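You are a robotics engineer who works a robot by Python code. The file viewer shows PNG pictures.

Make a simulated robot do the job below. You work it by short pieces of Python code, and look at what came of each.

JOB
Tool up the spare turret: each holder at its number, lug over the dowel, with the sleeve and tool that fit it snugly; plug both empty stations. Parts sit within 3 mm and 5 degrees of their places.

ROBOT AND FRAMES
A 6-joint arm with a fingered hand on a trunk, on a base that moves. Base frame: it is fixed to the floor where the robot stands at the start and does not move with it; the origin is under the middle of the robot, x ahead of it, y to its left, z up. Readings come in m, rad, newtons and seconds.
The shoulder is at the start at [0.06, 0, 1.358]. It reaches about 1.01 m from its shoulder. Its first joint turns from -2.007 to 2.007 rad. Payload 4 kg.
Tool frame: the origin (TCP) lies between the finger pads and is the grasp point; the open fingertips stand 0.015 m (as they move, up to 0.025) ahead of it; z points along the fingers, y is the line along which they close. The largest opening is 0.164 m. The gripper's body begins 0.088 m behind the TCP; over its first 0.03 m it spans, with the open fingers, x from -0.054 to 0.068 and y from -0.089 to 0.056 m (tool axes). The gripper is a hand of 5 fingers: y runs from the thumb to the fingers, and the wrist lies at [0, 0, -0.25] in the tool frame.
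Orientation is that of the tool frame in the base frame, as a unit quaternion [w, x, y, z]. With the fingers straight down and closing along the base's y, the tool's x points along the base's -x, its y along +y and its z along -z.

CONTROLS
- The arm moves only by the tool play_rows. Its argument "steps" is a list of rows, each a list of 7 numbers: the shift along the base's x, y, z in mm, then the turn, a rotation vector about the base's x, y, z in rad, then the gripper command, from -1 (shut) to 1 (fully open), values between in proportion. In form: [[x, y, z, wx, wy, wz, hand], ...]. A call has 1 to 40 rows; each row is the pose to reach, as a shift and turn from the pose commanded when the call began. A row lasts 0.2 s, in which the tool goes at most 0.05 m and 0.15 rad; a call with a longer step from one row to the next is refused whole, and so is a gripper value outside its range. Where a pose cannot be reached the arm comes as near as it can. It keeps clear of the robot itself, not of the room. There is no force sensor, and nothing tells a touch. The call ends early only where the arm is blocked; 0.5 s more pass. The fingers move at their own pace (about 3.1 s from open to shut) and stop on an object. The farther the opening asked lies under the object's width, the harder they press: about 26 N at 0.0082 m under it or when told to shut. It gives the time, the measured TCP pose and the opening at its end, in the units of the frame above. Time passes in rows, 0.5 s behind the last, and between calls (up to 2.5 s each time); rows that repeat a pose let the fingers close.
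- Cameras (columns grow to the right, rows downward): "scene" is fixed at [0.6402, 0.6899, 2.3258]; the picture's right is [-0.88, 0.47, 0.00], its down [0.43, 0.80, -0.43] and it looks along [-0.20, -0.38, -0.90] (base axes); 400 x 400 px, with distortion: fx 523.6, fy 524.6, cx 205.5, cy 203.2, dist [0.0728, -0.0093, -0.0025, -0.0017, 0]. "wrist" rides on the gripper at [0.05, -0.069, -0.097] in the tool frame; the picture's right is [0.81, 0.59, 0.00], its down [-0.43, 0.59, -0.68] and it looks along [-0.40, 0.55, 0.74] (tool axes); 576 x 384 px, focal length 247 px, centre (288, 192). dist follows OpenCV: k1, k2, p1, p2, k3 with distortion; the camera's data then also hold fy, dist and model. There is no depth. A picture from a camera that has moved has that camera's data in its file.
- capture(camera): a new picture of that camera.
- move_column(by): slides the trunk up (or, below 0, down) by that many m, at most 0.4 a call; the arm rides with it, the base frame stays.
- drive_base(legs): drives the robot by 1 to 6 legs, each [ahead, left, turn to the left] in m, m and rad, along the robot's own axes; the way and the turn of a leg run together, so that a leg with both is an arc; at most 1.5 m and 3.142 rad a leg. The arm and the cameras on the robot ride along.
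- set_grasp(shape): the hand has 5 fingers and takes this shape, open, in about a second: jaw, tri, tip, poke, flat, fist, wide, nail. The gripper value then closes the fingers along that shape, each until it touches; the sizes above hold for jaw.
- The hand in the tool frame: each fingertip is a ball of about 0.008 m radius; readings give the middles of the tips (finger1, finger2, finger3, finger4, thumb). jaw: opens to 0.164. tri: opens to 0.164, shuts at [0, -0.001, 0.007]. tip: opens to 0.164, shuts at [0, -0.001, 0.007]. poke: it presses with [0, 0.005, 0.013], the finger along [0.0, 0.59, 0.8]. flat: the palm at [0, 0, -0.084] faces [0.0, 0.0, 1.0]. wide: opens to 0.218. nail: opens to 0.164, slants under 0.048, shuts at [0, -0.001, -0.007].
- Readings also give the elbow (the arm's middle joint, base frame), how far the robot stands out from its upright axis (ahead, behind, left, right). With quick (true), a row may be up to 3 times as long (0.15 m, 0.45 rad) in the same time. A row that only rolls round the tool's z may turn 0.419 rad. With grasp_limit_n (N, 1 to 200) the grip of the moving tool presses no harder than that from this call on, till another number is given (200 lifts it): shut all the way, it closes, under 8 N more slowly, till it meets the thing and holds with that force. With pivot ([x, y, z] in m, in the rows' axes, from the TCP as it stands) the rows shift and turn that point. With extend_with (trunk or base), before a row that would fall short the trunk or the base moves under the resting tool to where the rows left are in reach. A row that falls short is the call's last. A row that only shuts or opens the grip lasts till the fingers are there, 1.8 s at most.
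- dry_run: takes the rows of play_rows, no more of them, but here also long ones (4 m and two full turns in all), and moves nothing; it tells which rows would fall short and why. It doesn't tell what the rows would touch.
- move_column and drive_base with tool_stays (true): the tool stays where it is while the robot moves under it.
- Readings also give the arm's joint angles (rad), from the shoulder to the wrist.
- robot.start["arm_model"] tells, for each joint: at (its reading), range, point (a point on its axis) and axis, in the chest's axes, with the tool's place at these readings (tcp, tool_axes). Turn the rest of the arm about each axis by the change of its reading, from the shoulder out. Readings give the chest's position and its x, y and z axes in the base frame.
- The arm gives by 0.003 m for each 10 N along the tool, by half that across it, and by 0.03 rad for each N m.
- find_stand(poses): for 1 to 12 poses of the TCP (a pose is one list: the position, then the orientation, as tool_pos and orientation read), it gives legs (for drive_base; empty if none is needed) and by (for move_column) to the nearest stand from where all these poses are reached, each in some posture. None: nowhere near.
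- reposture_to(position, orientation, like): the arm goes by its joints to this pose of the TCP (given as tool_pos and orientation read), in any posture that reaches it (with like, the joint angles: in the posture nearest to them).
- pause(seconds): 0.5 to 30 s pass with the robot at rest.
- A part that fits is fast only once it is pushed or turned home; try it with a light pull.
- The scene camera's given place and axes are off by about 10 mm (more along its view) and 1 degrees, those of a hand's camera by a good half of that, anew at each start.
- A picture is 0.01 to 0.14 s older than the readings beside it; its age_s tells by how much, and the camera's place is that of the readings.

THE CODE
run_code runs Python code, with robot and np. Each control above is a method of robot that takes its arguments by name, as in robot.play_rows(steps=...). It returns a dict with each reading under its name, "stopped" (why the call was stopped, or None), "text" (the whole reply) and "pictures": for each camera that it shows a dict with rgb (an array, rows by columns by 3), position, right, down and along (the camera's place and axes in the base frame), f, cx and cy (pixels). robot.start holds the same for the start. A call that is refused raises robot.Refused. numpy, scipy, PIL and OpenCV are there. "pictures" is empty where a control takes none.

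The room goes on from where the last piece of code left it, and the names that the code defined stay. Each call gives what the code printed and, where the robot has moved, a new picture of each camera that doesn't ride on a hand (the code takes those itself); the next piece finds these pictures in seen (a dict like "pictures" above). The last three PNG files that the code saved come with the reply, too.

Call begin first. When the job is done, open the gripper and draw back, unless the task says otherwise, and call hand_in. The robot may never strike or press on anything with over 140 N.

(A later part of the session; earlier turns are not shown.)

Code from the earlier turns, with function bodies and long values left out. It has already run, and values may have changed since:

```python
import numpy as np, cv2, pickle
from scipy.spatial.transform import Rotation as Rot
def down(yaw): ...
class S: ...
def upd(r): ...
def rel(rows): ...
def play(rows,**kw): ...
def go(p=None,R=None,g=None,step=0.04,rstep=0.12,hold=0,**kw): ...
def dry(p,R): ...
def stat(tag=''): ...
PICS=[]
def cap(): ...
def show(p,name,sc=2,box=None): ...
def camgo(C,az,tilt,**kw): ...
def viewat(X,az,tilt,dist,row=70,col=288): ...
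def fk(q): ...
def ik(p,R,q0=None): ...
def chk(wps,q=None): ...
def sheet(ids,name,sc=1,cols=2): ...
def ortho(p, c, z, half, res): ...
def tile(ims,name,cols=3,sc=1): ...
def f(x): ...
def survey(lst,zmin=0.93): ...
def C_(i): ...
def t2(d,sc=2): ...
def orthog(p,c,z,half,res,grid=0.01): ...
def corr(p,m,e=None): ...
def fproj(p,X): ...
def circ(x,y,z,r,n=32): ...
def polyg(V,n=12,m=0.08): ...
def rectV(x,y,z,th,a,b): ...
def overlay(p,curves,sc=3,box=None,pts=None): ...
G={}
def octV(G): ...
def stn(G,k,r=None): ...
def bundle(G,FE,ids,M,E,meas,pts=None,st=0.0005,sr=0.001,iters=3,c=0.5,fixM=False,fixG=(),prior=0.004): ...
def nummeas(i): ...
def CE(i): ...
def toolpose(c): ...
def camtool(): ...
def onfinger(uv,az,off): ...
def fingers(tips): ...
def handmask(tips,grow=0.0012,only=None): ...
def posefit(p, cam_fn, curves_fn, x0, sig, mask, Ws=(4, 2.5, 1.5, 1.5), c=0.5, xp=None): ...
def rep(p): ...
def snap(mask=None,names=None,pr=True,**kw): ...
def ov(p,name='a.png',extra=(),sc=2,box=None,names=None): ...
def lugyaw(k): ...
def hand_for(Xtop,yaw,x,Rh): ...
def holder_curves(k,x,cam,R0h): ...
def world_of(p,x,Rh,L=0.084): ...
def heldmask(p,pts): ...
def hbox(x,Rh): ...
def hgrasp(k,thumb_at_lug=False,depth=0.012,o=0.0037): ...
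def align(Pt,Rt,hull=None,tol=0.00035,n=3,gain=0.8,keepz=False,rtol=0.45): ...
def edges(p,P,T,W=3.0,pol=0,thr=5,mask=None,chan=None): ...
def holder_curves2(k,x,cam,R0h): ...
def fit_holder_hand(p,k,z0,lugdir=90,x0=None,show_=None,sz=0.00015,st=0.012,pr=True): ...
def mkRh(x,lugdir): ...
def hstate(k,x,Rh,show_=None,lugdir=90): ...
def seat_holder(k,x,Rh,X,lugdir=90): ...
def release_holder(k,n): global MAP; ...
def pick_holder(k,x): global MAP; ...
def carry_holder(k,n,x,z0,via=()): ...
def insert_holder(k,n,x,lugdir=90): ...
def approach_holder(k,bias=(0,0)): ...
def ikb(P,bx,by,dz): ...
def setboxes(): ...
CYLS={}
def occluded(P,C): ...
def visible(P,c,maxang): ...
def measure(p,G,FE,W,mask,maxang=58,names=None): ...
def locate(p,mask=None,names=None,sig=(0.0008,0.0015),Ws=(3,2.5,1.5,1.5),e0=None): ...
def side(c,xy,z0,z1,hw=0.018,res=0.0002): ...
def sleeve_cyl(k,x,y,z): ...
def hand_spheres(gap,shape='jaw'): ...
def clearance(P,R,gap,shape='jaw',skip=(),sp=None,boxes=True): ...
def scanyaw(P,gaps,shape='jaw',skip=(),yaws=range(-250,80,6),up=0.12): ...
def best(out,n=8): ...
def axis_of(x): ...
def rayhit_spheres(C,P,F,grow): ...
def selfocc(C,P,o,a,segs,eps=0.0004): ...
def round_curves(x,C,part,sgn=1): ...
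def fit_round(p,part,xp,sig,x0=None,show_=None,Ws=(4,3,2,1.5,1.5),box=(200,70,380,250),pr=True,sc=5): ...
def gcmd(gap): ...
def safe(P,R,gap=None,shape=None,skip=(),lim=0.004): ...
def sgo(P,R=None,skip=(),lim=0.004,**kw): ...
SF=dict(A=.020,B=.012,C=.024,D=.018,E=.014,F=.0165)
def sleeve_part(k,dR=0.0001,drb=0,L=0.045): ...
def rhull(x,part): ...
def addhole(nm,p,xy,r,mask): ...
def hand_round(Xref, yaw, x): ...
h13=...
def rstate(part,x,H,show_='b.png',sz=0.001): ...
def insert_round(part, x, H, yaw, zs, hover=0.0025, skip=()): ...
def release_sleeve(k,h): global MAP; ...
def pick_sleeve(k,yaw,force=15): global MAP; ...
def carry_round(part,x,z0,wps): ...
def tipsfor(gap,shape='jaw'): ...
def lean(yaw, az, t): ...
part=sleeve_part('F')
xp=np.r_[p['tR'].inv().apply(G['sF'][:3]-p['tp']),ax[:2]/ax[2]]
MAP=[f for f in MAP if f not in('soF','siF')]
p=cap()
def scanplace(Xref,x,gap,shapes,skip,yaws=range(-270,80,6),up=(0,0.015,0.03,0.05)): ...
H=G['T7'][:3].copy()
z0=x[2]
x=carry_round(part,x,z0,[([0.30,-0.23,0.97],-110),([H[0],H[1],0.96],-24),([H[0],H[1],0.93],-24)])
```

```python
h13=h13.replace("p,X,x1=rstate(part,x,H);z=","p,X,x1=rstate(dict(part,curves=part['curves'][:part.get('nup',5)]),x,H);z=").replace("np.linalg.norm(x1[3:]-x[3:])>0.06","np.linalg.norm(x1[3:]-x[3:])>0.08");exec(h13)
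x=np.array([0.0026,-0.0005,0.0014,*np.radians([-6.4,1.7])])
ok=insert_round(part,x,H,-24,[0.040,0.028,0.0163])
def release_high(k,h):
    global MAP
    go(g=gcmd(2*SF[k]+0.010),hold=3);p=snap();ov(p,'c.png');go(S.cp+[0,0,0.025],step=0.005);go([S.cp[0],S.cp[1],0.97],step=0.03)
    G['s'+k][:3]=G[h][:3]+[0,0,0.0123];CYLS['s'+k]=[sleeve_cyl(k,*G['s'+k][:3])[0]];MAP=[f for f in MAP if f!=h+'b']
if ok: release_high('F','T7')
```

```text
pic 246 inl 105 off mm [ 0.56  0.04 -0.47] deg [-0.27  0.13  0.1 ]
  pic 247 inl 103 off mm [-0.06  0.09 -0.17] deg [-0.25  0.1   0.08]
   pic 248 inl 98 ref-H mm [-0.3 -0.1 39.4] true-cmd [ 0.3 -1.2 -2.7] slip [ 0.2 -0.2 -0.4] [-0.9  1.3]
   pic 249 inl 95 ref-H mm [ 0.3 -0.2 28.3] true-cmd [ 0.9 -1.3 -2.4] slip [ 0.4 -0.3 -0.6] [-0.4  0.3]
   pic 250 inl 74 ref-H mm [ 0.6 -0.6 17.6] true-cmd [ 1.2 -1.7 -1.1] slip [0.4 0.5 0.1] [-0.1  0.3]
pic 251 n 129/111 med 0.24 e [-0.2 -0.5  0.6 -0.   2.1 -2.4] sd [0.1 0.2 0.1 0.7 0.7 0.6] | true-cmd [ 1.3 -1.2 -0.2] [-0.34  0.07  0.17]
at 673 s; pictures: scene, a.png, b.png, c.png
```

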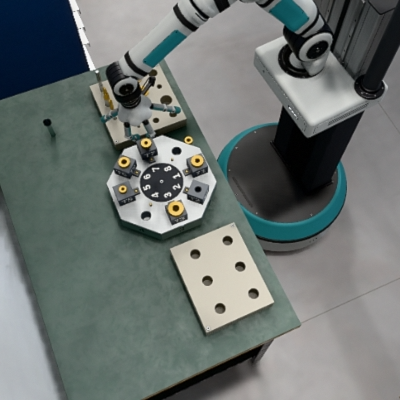

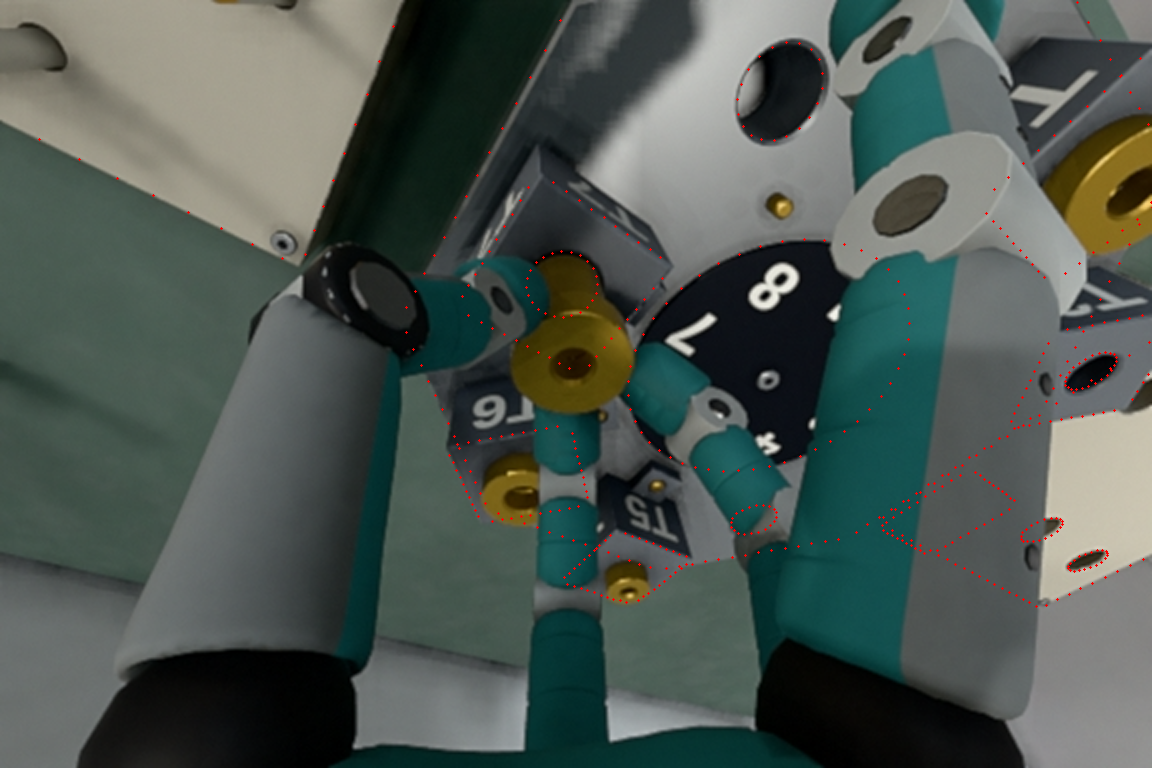

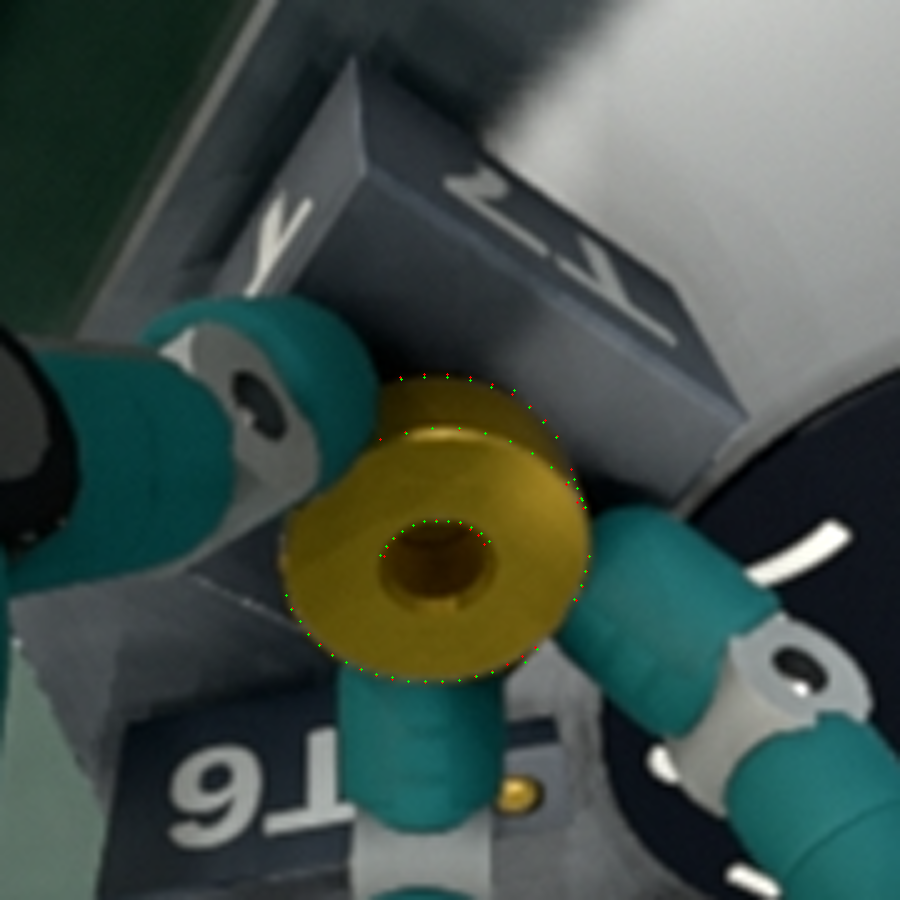

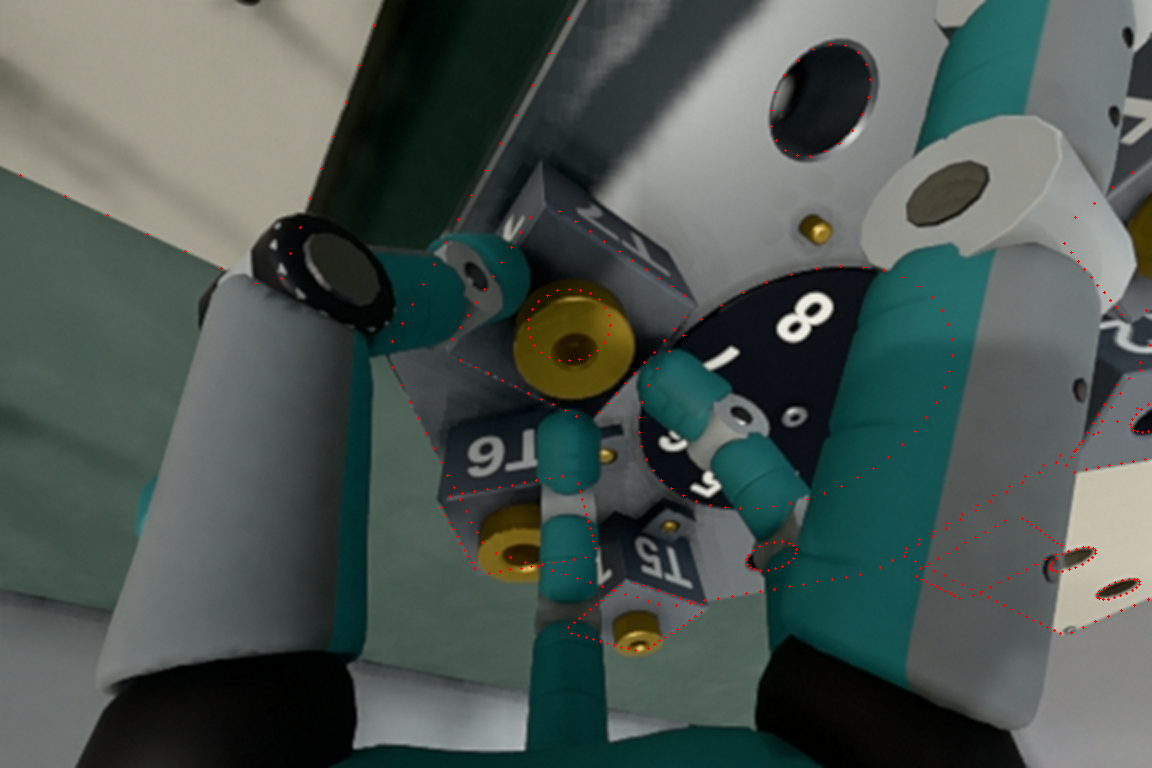

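```python
k='E';C=G['sE'][:3]+[0,0,-0.0052]
for t in(16,18,20):
  for yaw in(-160,-155,-150):
    R=lean(yaw,200-(-155-yaw)*1+23,t);P=C-R.apply([0,0,0.007])
    print(t,yaw,[(round(c[0]*1000,1),c[1]) for c in(clearance(P,R,2*SF[k]+0.008,'tri',skip=('sE',)),clearance(P,R,2*SF[k],'tri1',skip=('sE',)),clearance(P,R,2*SF[k],'tri2',skip=('sE',)))],np.round((R.apply(tipsfor(2*SF[k])[[1,2,4]]-[0,0,0.007])[:,2])*1000-5.2,1),chk([(P+[0,0,0.15],R),(P,R)]))
```

```text
16 -160 [(np.float64(-3.0), 'dowel8'), (np.float64(-3.9), 'tur'), (np.float64(-15.4), 'tur')] [ -3.3 -10.1  -3.3] (array([ 0.28,  0.55,  0.  ,  2.4 ,  1.51,  0.22, -0.54]), np.float64(0.11), np.float64(0.0))
16 -155 [(np.float64(6.3), 'dowel8'), (np.float64(-3.9), 'tur'), (np.float64(-15.4), 'tur')] [ -3.3 -10.1  -3.3] (array([ 0.29,  0.56,  0.  ,  2.39,  1.38,  0.24, -0.51]), np.float64(0.13), np.float64(0.0))
16 -150 [(np.float64(8.1), 'tur'), (np.float64(-3.9), 'tur'), (np.float64(-15.4), 'tur')] [ -3.3 -10.1  -3.3] (array([ 0.29,  0.57,  0.  ,  2.37,  1.27,  0.26, -0.49]), np.float64(0.15), np.float64(0.0))
18 -160 [(np.float64(-1.5), 'dowel8'), (np.float64(-0.4), 'tur'), (np.float64(-12.3), 'tur')] [ -3.1 -10.7  -3.1] (array([ 0.3 ,  0.56,  0.  ,  2.41,  1.64,  0.25, -0.69]), np.float64(0.1), np.float64(0.0))
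18 -155 [(np.float64(6.9), 'dowel8'), (np.float64(-0.4), 'tur'), (np.float64(-12.3), 'tur')] [ -3.1 -10.7  -3.1] (array([ 0.31,  0.56,  0.  ,  2.4 ,  1.5 ,  0.27, -0.65]), np.float64(0.12), np.float64(0.0))
18 -150 [(np.float64(9.6), 'tur'), (np.float64(-0.4), 'tur'), (np.float64(-12.3), 'tur')] [ -3.1 -10.7  -3.1] (array([ 0.32,  0.57,  0.  ,  2.38,  1.37,  0.29, -0.62]), np.float64(0.13), np.float64(0.0))
20 -160 [(np.float64(1.5), 'dowel8'), (np.float64(1.4), 'dowel8'), (np.float64(-9.3), 'tur')] [ -2.9 -11.3  -2.9] (array([ 0.32,  0.56,  0.  ,  2.43,  1.74,  0.29, -0.81]), np.float64(0.08), np.float64(0.0))
20 -155 [(np.float64(8.4), 'dowel8'), (np.float64(3.0), 'tur'), (np.float64(-9.3), 'tur')] [ -2.9 -11.3  -2.9] (array([ 0.33,  0.57,  0.  ,  2.41,  1.59,  0.31, -0.76]), np.float64(0.1), np.float64(0.0))
20 -150 [(np.float64(10.3), 'tur'), (np.float64(3.0), 'tur'), (np.float64(-9.3), 'tur')] [ -2.9 -11.3  -2.9] (array([ 0.34,  0.58,  0.  ,  2.39,  1.46,  0.32, -0.72]), np.float64(0.12), np.float64(0.0))
at 673 s; pictures: none, as the robot has not moved
```

```python
R=lean(-151,226,18);C=G['sE'][:3]+[0,0,-0.0054];P=C-R.apply([0,0,0.007])
sgo([0.30,-0.19,0.98],down(-151),g=gcmd(2*SF[k]+0.0085));sgo(P+[-0.005,-0.005,0.15],R,rstep=0.05);stat()
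sgo(P+[0,0,0.05],R,step=0.015,hold=1);p=snap()
sgo(P+[0,0,0.021]-(p['tp']-p['cp']),R,step=0.008,hold=1,lim=0.002);p=align(P+[0,0,0.021],R,tol=0.0006);ov(p,'c.png');rep(p)
go(S.cp+[0,0,P[2]-p['tp'][2]],step=0.003,hold=1);p=align(P,R,n=0);stat();ov(p)
part=sleeve_part('E');ax=p['tR'].inv().apply([0,0,-1]);xp=np.r_[p['tR'].inv().apply(G['sE'][:3]-p['tp']),ax[:2]/ax[2]];print(xp[:3]*1000,np.degrees(xp[3:]))
x=fit_round(p,part,xp,[0.002,0.002,0.001,0.03,0.03],show_='b.png')
```

```text
pos [ 0.2296 -0.1737  0.9448] err mm [-0.4 -0.9 -1.3] rot err deg [-0.28  0.22  0.05] gap 0.0371 j [0.339, 0.099, 0.0, 2.442, 0.574, 0.538, 0.239] t 679.5
pic 252 n 138/114 med 0.27 e [ 0.5  0.4 -0.3 -1.6  0.1  1. ] sd [0.2 0.1 0.2 0.6 1.2 0.5] | true-cmd [ 0.5  0.9 -2.5] [-0.2   0.31  0.11]
  pic 253 inl 96 off mm [-0.59 -1.09  1.09] deg [-0.37  0.19  0.12]
  pic 254 inl 96 off mm [-0.49  0.26 -0.21] deg [0.12 0.03 0.09]
pic 254 n 128/96 med 0.38 e [-0.3  0.2 -0.4 -2.6  0.7  0.7] sd [0.2 0.1 0.1 0.6 1.2 0.5] | true-cmd [-0.4  0.3 -1.8] [-0.18  0.18  0.19]
  pic 255 inl 70 off mm [0.22 0.06 0.23] deg [ 0.26 -0.01  0.05]
 pos [ 0.2355 -0.1681  0.797 ] err mm [ 0.6 -0.2 -1. ] rot err deg [-0.05  0.26  0.11] gap 0.0371 j [0.323, 0.567, 0.0, 2.382, 1.391, 0.291, -0.62] t 685.2
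[ 1.316  -0.5146  2.0247] [-17.9563   5.6788]
  in hand ref [ 1.   -0.54  2.15] tilt [-17.09   5.99] tip [-11.8    3.94  45.06] n 73 54 med 0.21 sd [0.19 0.28 0.33] [0.26 0.48]
at 685 s; pictures: scene, c.png, a.png, b.png
```

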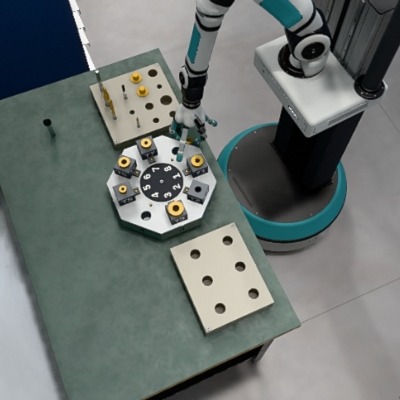

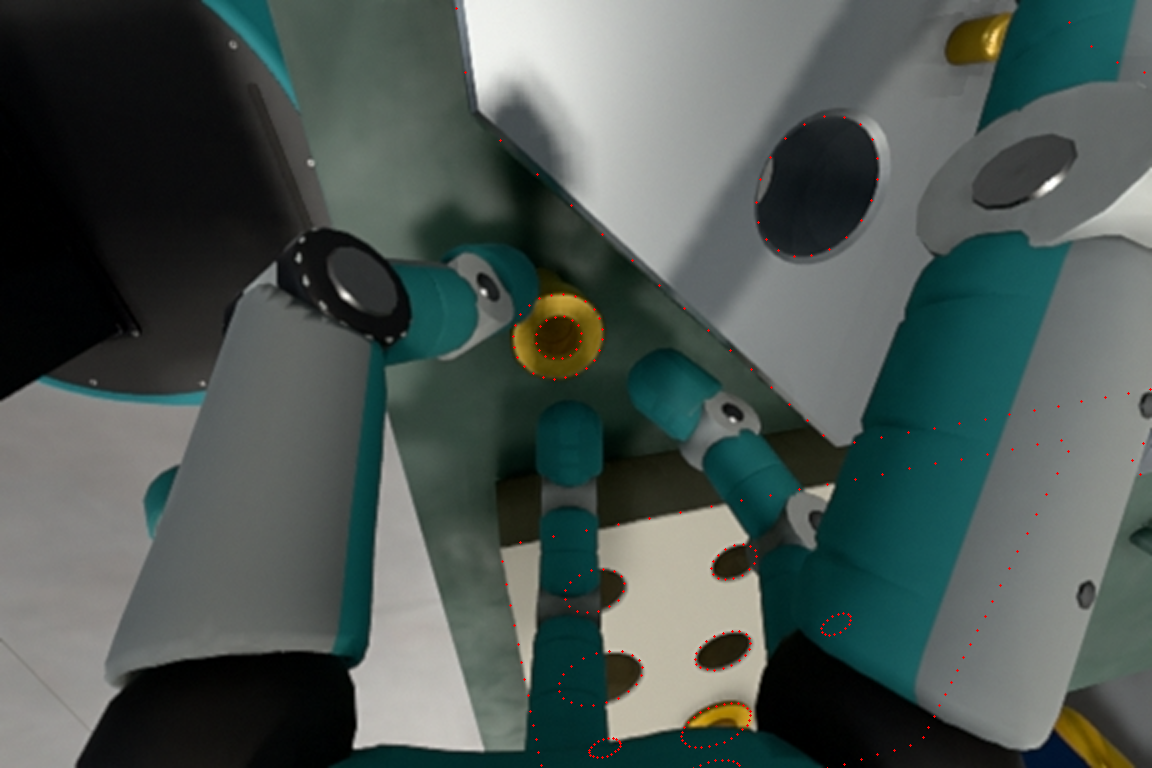

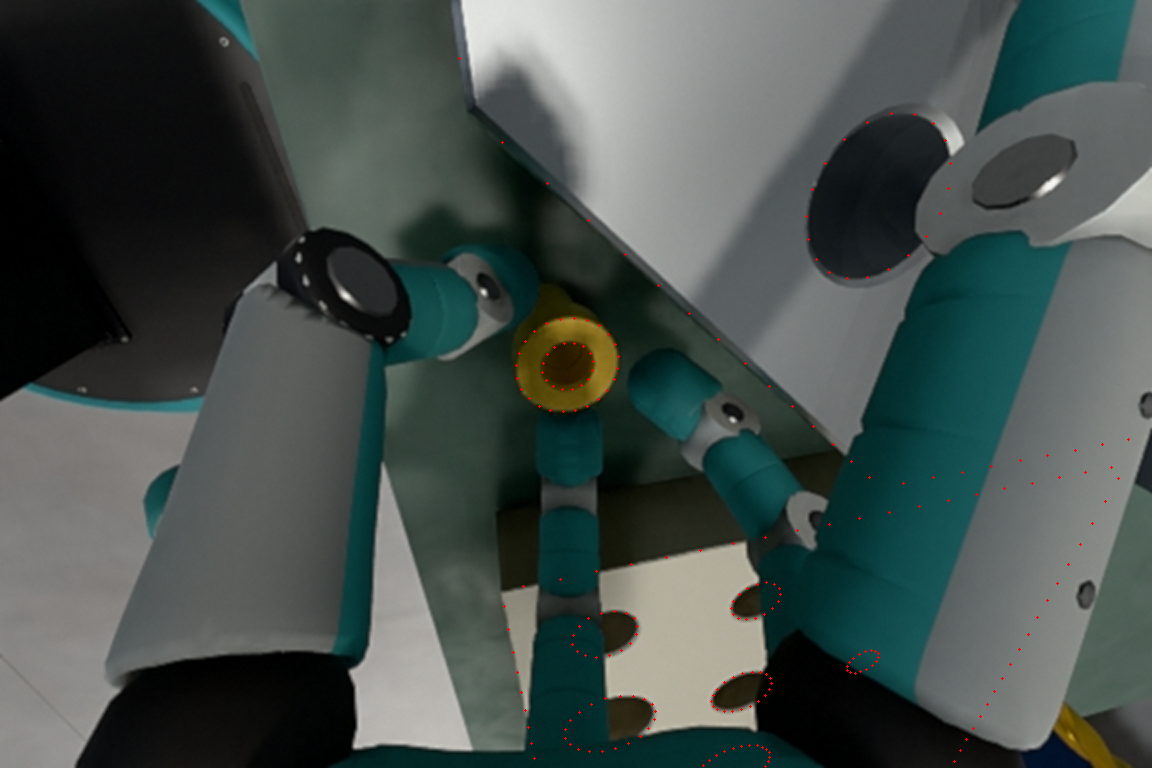

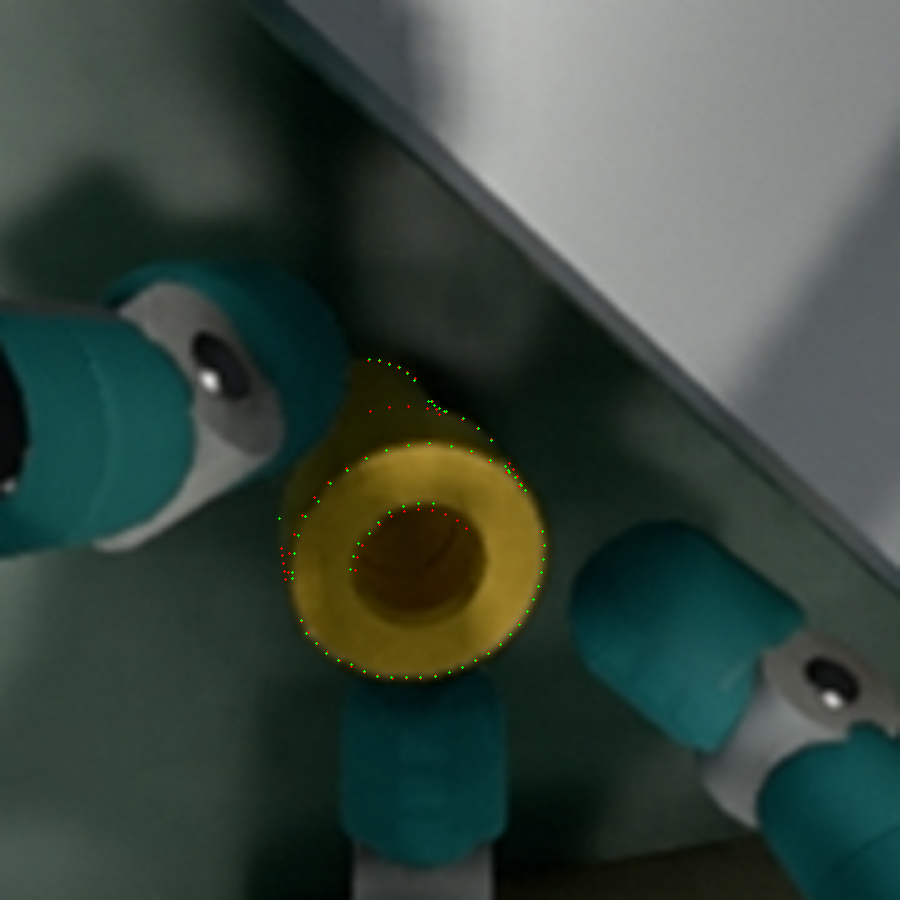

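```python
go(S.cp+[0,0,-0.0007],hold=1)
MAP=[f for f in MAP if f not in('soE','siE')];CYLS.pop('sE')
c=S.cp.copy();rows=[(c,S.cR,-1.)]*2+[(c+[0,0,dz],S.cR,-1.) for dz in(0.002,0.005,0.009,0.014,0.019,0.024,0.024)]
play(rows,grasp_limit_n=12);stat();print(S.r['fingertips'])
p=cap();x=fit_round(p,part,xp+[0,0,-0.0008,0,0],[0.003,0.003,0.001,0.08,0.08],show_='b.png');show(p,'a.png')
```

```text
pos [ 0.2358 -0.1682  0.8207] err mm [ 0.9 -0.3 -0.6] rot err deg [-0.14  0.12  0.08] gap 0.0233 j [0.323, 0.489, 0.0, 2.402, 1.21, 0.307, -0.431] t 688.1
[[0.0891, -0.0286, 0.0049], [0.0102, 0.0172, 0.0064], [-0.0117, 0.016, 0.007], [-0.0983, -0.0326, 0.0009], [-0.0006, -0.0189, 0.0062]]
  in hand ref [2.06 0.61 1.42] tilt [-13.79   6.18] tip [-8.41  5.3  44.93] n 63 48 med 0.30 sd [0.21 0.31 0.37] [0.33 0.63]
at 688 s; pictures: scene, b.png, a.png
```

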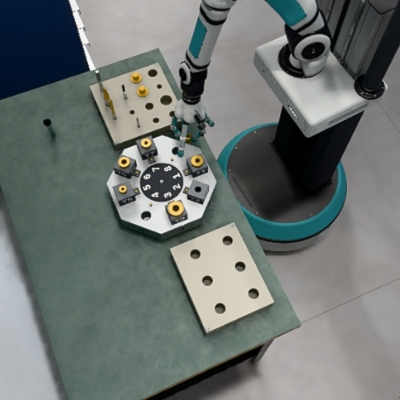

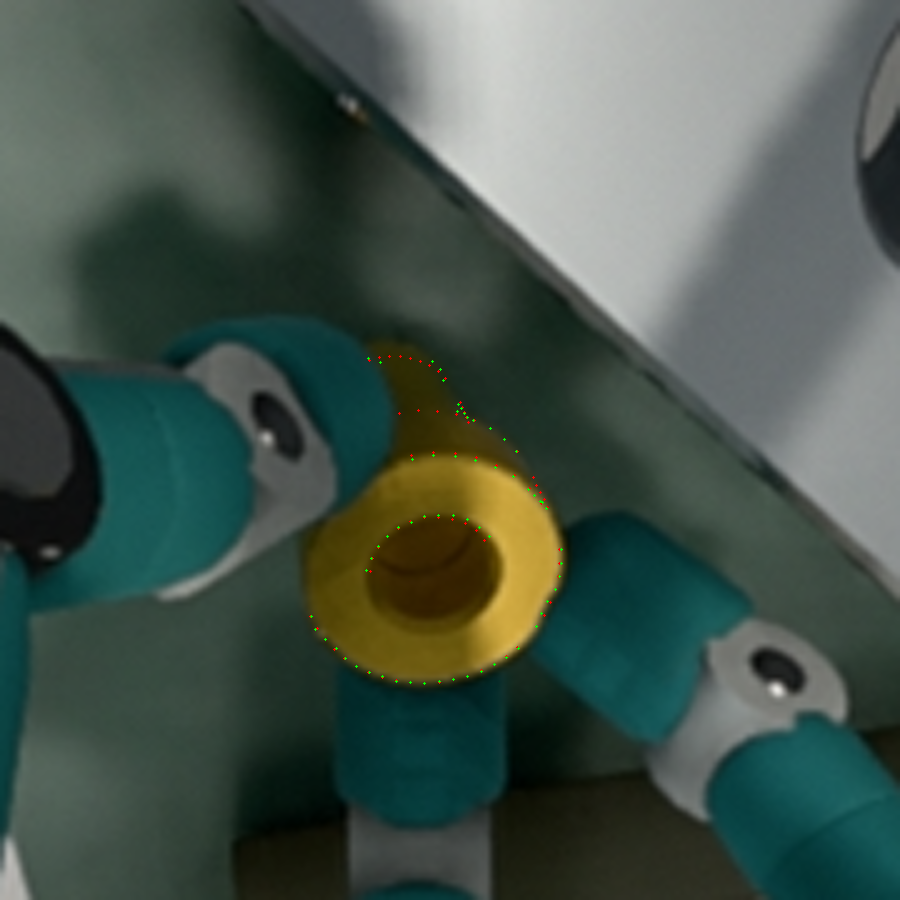

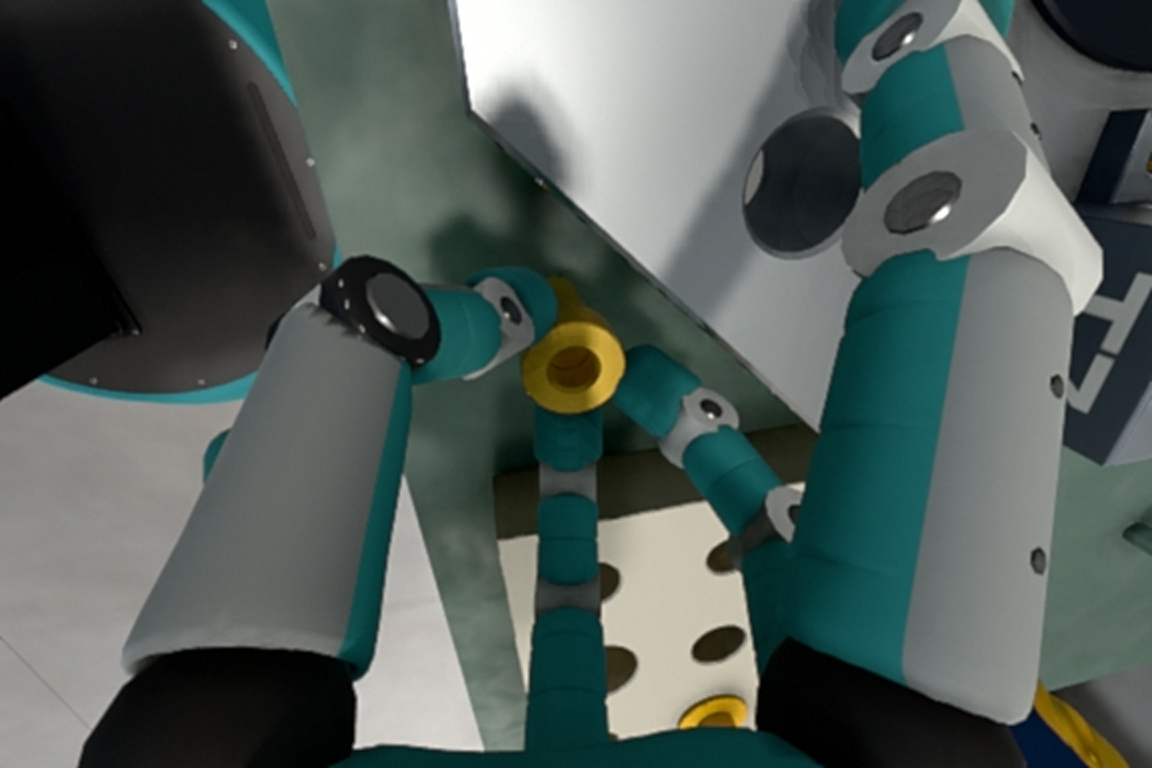

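```python
def refit(p,part,x,z0,show_='b.png',n=2,sz=0.0007):
    for i in range(n): x=fit_round(p,part,np.r_[x[:2],z0,x[3:]],[0.003,0.003,sz,0.08,0.08],show_=show_ if i==n-1 else None,pr=i==n-1,Ws=(5,3,2,1.5,1.5),box=part.get('box',(200,70,380,250)))
    return x
z0=0.0013;x[3:]=np.radians([-12,4.5])
go([S.cp[0],S.cp[1],0.88],step=0.01);go([S.cp[0],S.cp[1],0.975],step=0.025,hold=1);x=refit(cap(),part,x,z0)
go([0.29,-0.12,0.98],step=0.02,hold=1);x=refit(cap(),part,x,z0,'c.png');stat()
H=G['T2'][:3].copy();print([o for o in scanplace(H+[0,0,0.018],x,0.028,('tri','tri2'),('T2',)) if o[1]>8])
```

```text
in hand ref [2.24 0.33 0.88] tilt [-12.1    4.36] tip [-7.04  3.67 44.78] n 69 51 med 0.23 sd [0.19 0.32 0.33] [0.2  0.38]
  in hand ref [2.17 0.56 1.04] tilt [-12.38   3.62] tip [-7.31  3.33 44.94] n 61 46 med 0.31 sd [0.22 0.35 0.36] [0.22 0.38]
 pos [ 0.2909 -0.1192  0.9775] err mm [ 0.9  0.8 -2.5] rot err deg [-0.16  0.23  0.09] gap 0.0239 j [0.157, 0.127, 0.0, 2.288, 0.475, 0.595, 0.531] t 693.2
[(-270, 28.0, 'T3'), (-264, 28.1, 'T3'), (-258, 28.6, 'T3'), (-252, 29.6, 'T3'), (-246, 30.8, 'T3'), (-240, 30.5, 'T1'), (-234, 29.5, 'T1'), (-228, 28.9, 'T1'), (-222, 28.8, 'T1'), (-216, 29.4, 'T1'), (-210, 22.5, 'sC'), (-204, 16.4, 'sC'), (-198, 12.7, 'sC'), (-192, 12.2, 'sC'), (-186, 12.2, 'sC'), (-180, 12.2, 'sC'), (-174, 12.2, 'sC'), (-168, 12.2, 'sC'), (-162, 13.5, 'sC'), (-156, 18.2, 'sC'), (-150, 18.8, 'T1'), (-144, 19.9, 'T1'), (-138, 17.1, 'T1'), (-132, 8.1, 'T1'), (-66, 16.2, 'T1'), (-60, 21.9, 'dowel1'), (-54, 20.0, 'T3'), (-48, 19.0, 'T3'), (-42, 19.1, 'T3'), (-36, 19.4, 'sC'), (-30, 19.1, 'sC'), (-24, 19.7, 'sC'), (-18, 21.3, 'sC'), (-12, 23.6, 'sC'), (-6, 26.7, 'sC'), (0, 20.5, 'dowel3'), (6, 13.8, 'T3'), (72, 10.7, 'T3'), (78, 20.1, 'T3')]
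at 693 s; pictures: scene, b.png, c.png
```

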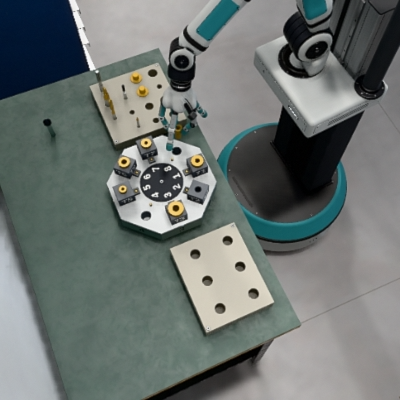

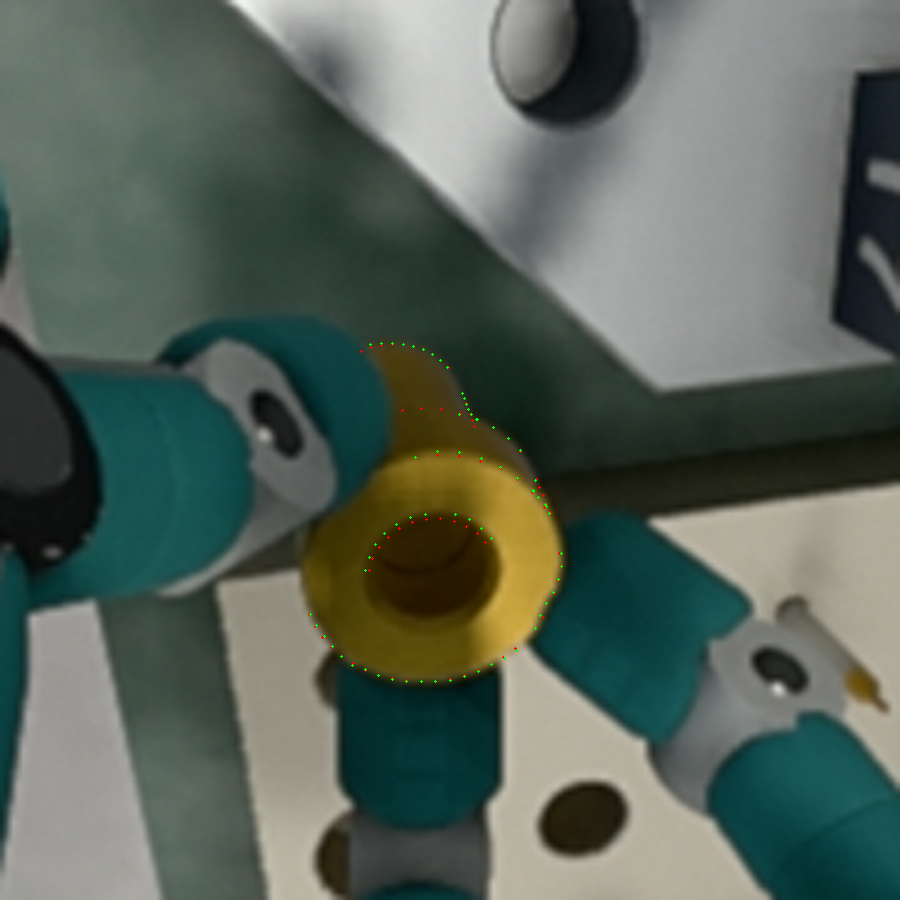

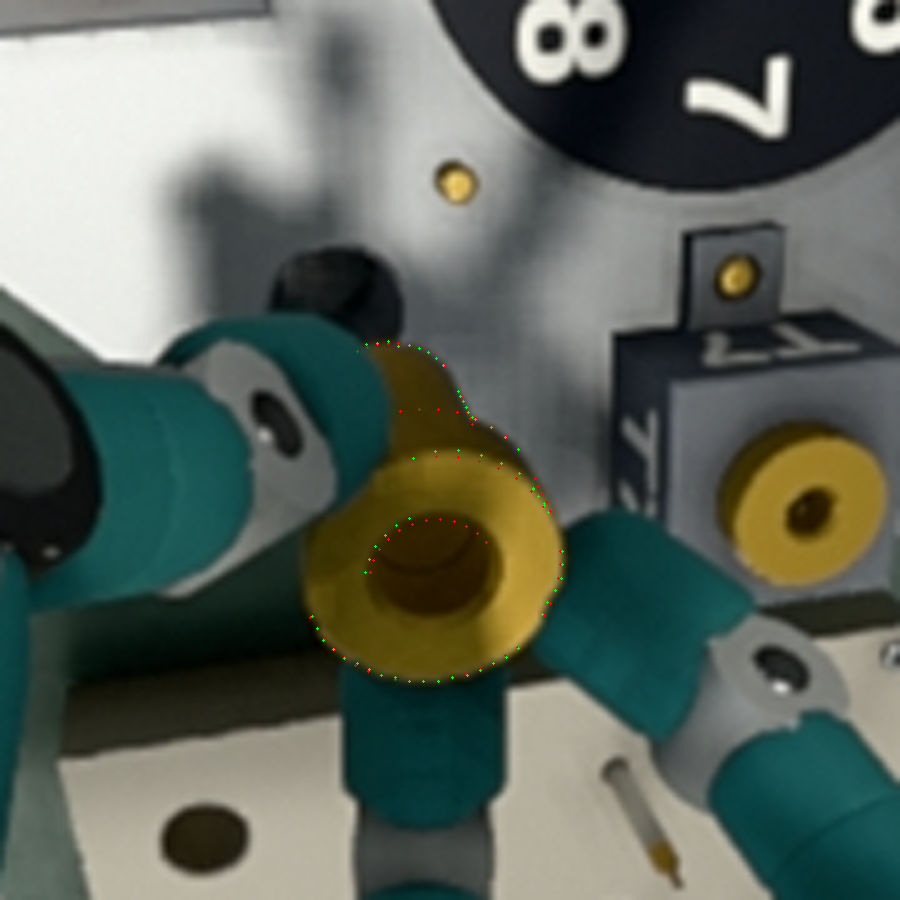

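```python
x=carry_round(part,x,z0,[([H[0],H[1],0.975],-147),([H[0],H[1],0.945],-147),([H[0],H[1],0.93],-147)]);print(x[:3]*1000,np.degrees(x[3:]));stat()
a=axis_of(x);print('finger depth',[(np.array(t)-x[:3])@a*1000+8 for t in np.array(S.r['fingertips'])[[1,2,4]]])
```

```text
in hand ref [2.39 0.2  0.55] tilt [-10.45   3.85] tip [-5.66  3.17 44.72] n 71 50 med 0.34 sd [0.17 0.28 0.29] [0.21 0.32]
  in hand ref [ 2.52 -0.02  0.35] tilt [-10.75   3.  ] tip [-5.77  2.29 44.52] n 72 55 med 0.30 sd [0.18 0.27 0.29] [0.2  0.29]
  in hand ref [2.43 0.12 0.28] tilt [-10.49   2.77] tip [-5.66  2.26 44.49] n 73 46 med 0.35 sd [0.18 0.28 0.29] [0.22 0.32]
pic 261 n 209/178 med 0.33 e [-0.7  1.2 -0.4 -1.3 -0.6 -0.1] sd [0.2 0.1 0.2 0.5 0.9 0.4] | true-cmd [ 0.1  0.3 -2.3] [-0.06 -0.01  0.26]
[2.4498 0.0985 0.3935] [-10.5636   3.208 ]
 pos [0.3116 0.0445 0.9289] err mm [ 0.9 -0.  -1.7] rot err deg [0.05 0.23 0.21] gap 0.0237 j [-0.279, 0.332, 0.0, 2.149, 0.264, 0.49, 1.051] t 697.4
finger depth [np.float64(13.382345705081006), np.float64(17.995990165444596), np.float64(13.209270988241553)]
at 697 s; pictures: scene, b.png, a.png
```

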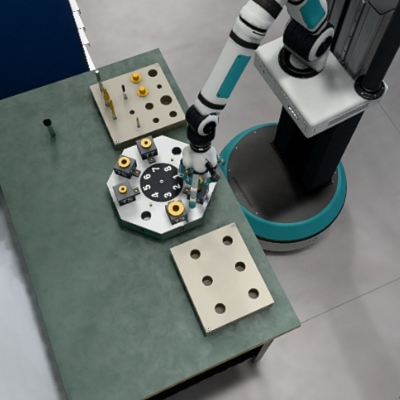

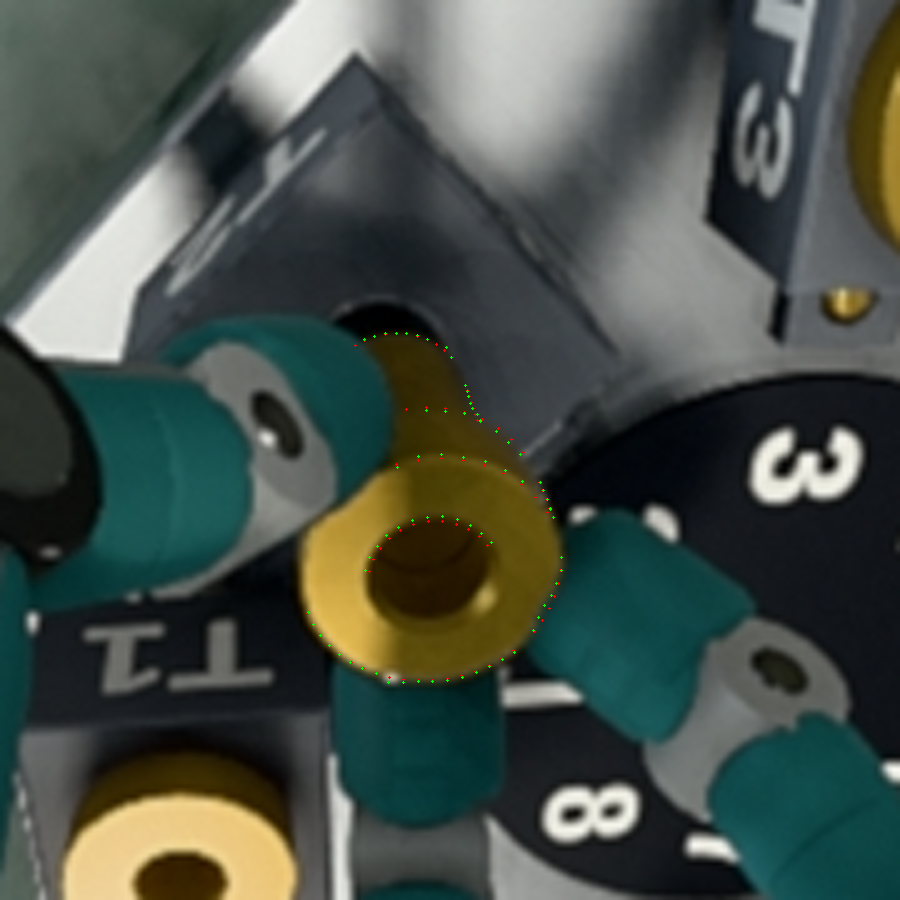

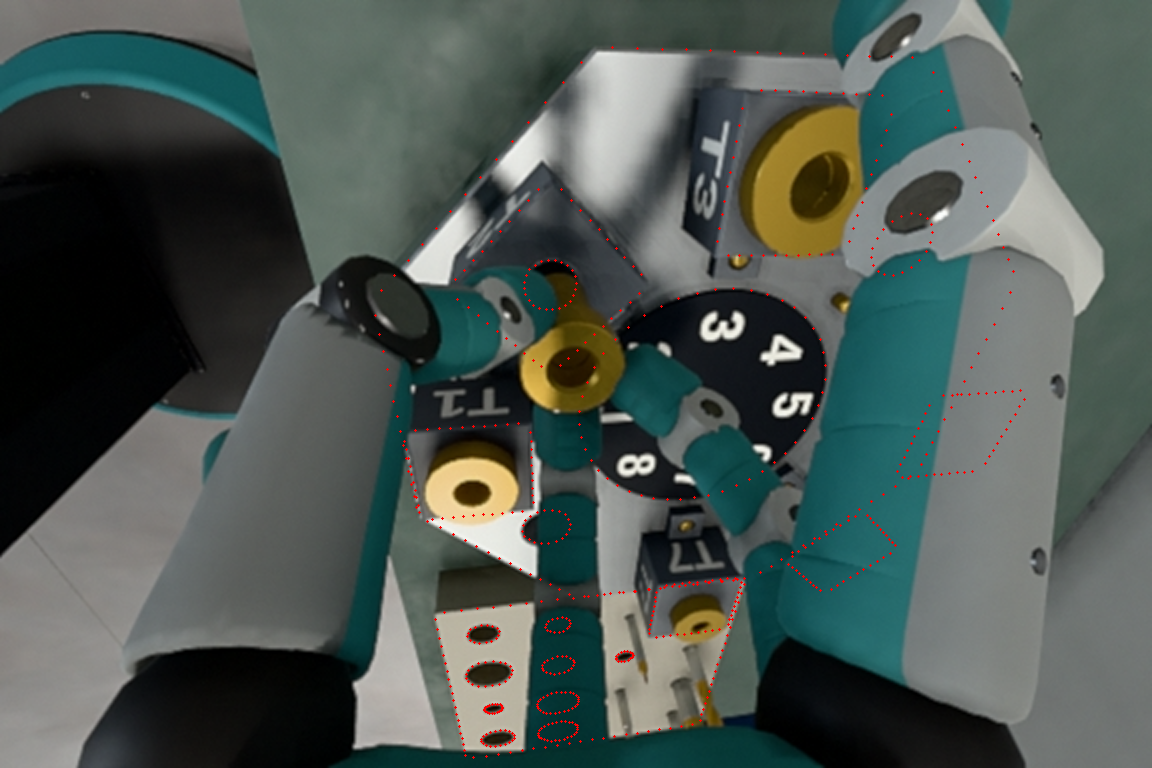

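```python
h14=r'''
def insert_live(part,x,z0,H,yaw,zs,hover=0.0025,bias=(-0.4,0.3),sz=0.0005,tol=0.00035,n=5):
    L=part['L'];b=np.r_[0,0,0,np.radians(bias)]
    P,R=hand_round(H+[0,0,L+hover],yaw,x+b);d0=PICS[-1]['tp']-PICS[-1]['cp']
    go(P-d0+[0,0,0.005],R,step=0.008);go(P-d0,R,step=0.003,hold=1)
    for it in range(n+1):
        p=cap();x1=fit_round(p,part,np.r_[x[:2],z0,x[3:]],[0.002,0.002,sz,0.03,0.03],x0=x,pr=False,show_='c.png',Ws=(2.5,2,1.5,1.5),box=part.get('box',(200,70,380,250)))
        x=0.3*x+0.7*x1;xb=x+b;locate(p,heldmask(p,rhull(x,part)))
        P,R=hand_round(H+[0,0,L+hover],yaw,xb);tl=xb[:3]+axis_of(xb)*L
        d=H+[0,0,hover]-(p['tp']+p['tR'].apply(tl));dr=(R*p['tR'].inv()).as_rotvec()
        print(f"  pic {p['id']} inl {p['info']['inl']} tip off",np.round(-d*1000,2),'rot',np.round(-np.degrees(dr),2),'| x',np.round(x1[:3]*1000,2),np.round(np.degrees(x1[3:]),2))
        if (np.linalg.norm(d[:2])<tol and np.linalg.norm(dr[:2])<np.radians(0.8)) or (it==n and np.linalg.norm(d[:2])<0.0008): break
        if it==n: print('not aligned');return False,x
        assert np.linalg.norm(d)<0.006
        Rn=Rot.from_rotvec(0.7*dr)*S.cR;go(S.cp+0.7*d+S.cR.apply(tl)-Rn.apply(tl),Rn,hold=1)
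    ov(p,'a.png');z=L+hover-d[2]
    for j,zt in enumerate(zs):
        go(S.cp+[0,0,zt-z],step=0.0015 if j==0 else 0.002,hold=1);p,X,x1=rstate(dict(part,curves=part['curves'][:part.get('nup',5)]),x,H);z=(X-H)[2]
        if z-zt>0.0019 or abs(x1[2]-x[2])>0.002 or np.linalg.norm(x1[3:]-x[3:])>0.08: print('RESIST');return False,x
    return True,x
'''
open('h14.py','w').write(h14); exec(h14)
x=np.array([0.0023,0.0002,0.0006,*np.radians([-10.4,2.8])])
ok,x=insert_live(part,x,0.0010,H,-147,[0.040,0.029,0.019])
if ok: release_high('E','T2')
```

```text
pic 262 inl 138 tip off [-0.24 -1.29  0.27] rot [0.18 0.57 0.35] | x [2.17 0.52 0.6 ] [-10.57   2.47]
  pic 263 inl 129 tip off [0.76 0.14 1.16] rot [-0.57 -0.65 -0.21] | x [2.72 0.04 0.29] [-10.7    3.65]
  pic 264 inl 128 tip off [0.03 1.12 1.44] rot [-0.65 -1.33 -0.23] | x [2.61 0.02 0.34] [-9.62  4.71]
  pic 265 inl 136 tip off [ 1.19 -1.71 -1.99] rot [-1.1  -0.81  0.14] | x [2.41 0.16 0.68] [-9.9   5.53]
  pic 266 inl 129 tip off [ 0.8  -0.24 -0.37] rot [-0.21 -1.35  0.05] | x [2.19 0.25 0.76] [-8.31  6.07]
  pic 267 inl 131 tip off [-0.1   0.37  0.34] rot [0.99 1.2  0.19] | x [2.48 0.24 0.52] [-10.25   3.62]
   pic 268 inl 121 ref-H mm [ 0.8 -0.3 39.3] true-cmd [ 0.6 -0.2 -2.3] slip [ 0.4 -0.1  0. ] [-1.8  2.2]
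   pic 269 inl 108 ref-H mm [ 0.3 -0.4 29.6] true-cmd [ 0.2 -0.2 -1.8] slip [ 0.5 -0.1  0.1] [-2.3  1.9]
   pic 270 inl 97 ref-H mm [ 0.8 -0.8 19.6] true-cmd [ 0.6 -0.7 -1.1] slip [ 0.5 -0.1  0.6] [-2.6  1.8]
pic 271 n 148/122 med 0.24 e [-1.1  0.9 -1.5  0.4 -0.8  1.4] sd [0.2 0.1 0.1 0.4 1.  0.4] | true-cmd [ 0.1 -0.1 -0.2] [0.08 0.04 0.34]
at 712 s; pictures: scene, a.png, b.png, c.png
```

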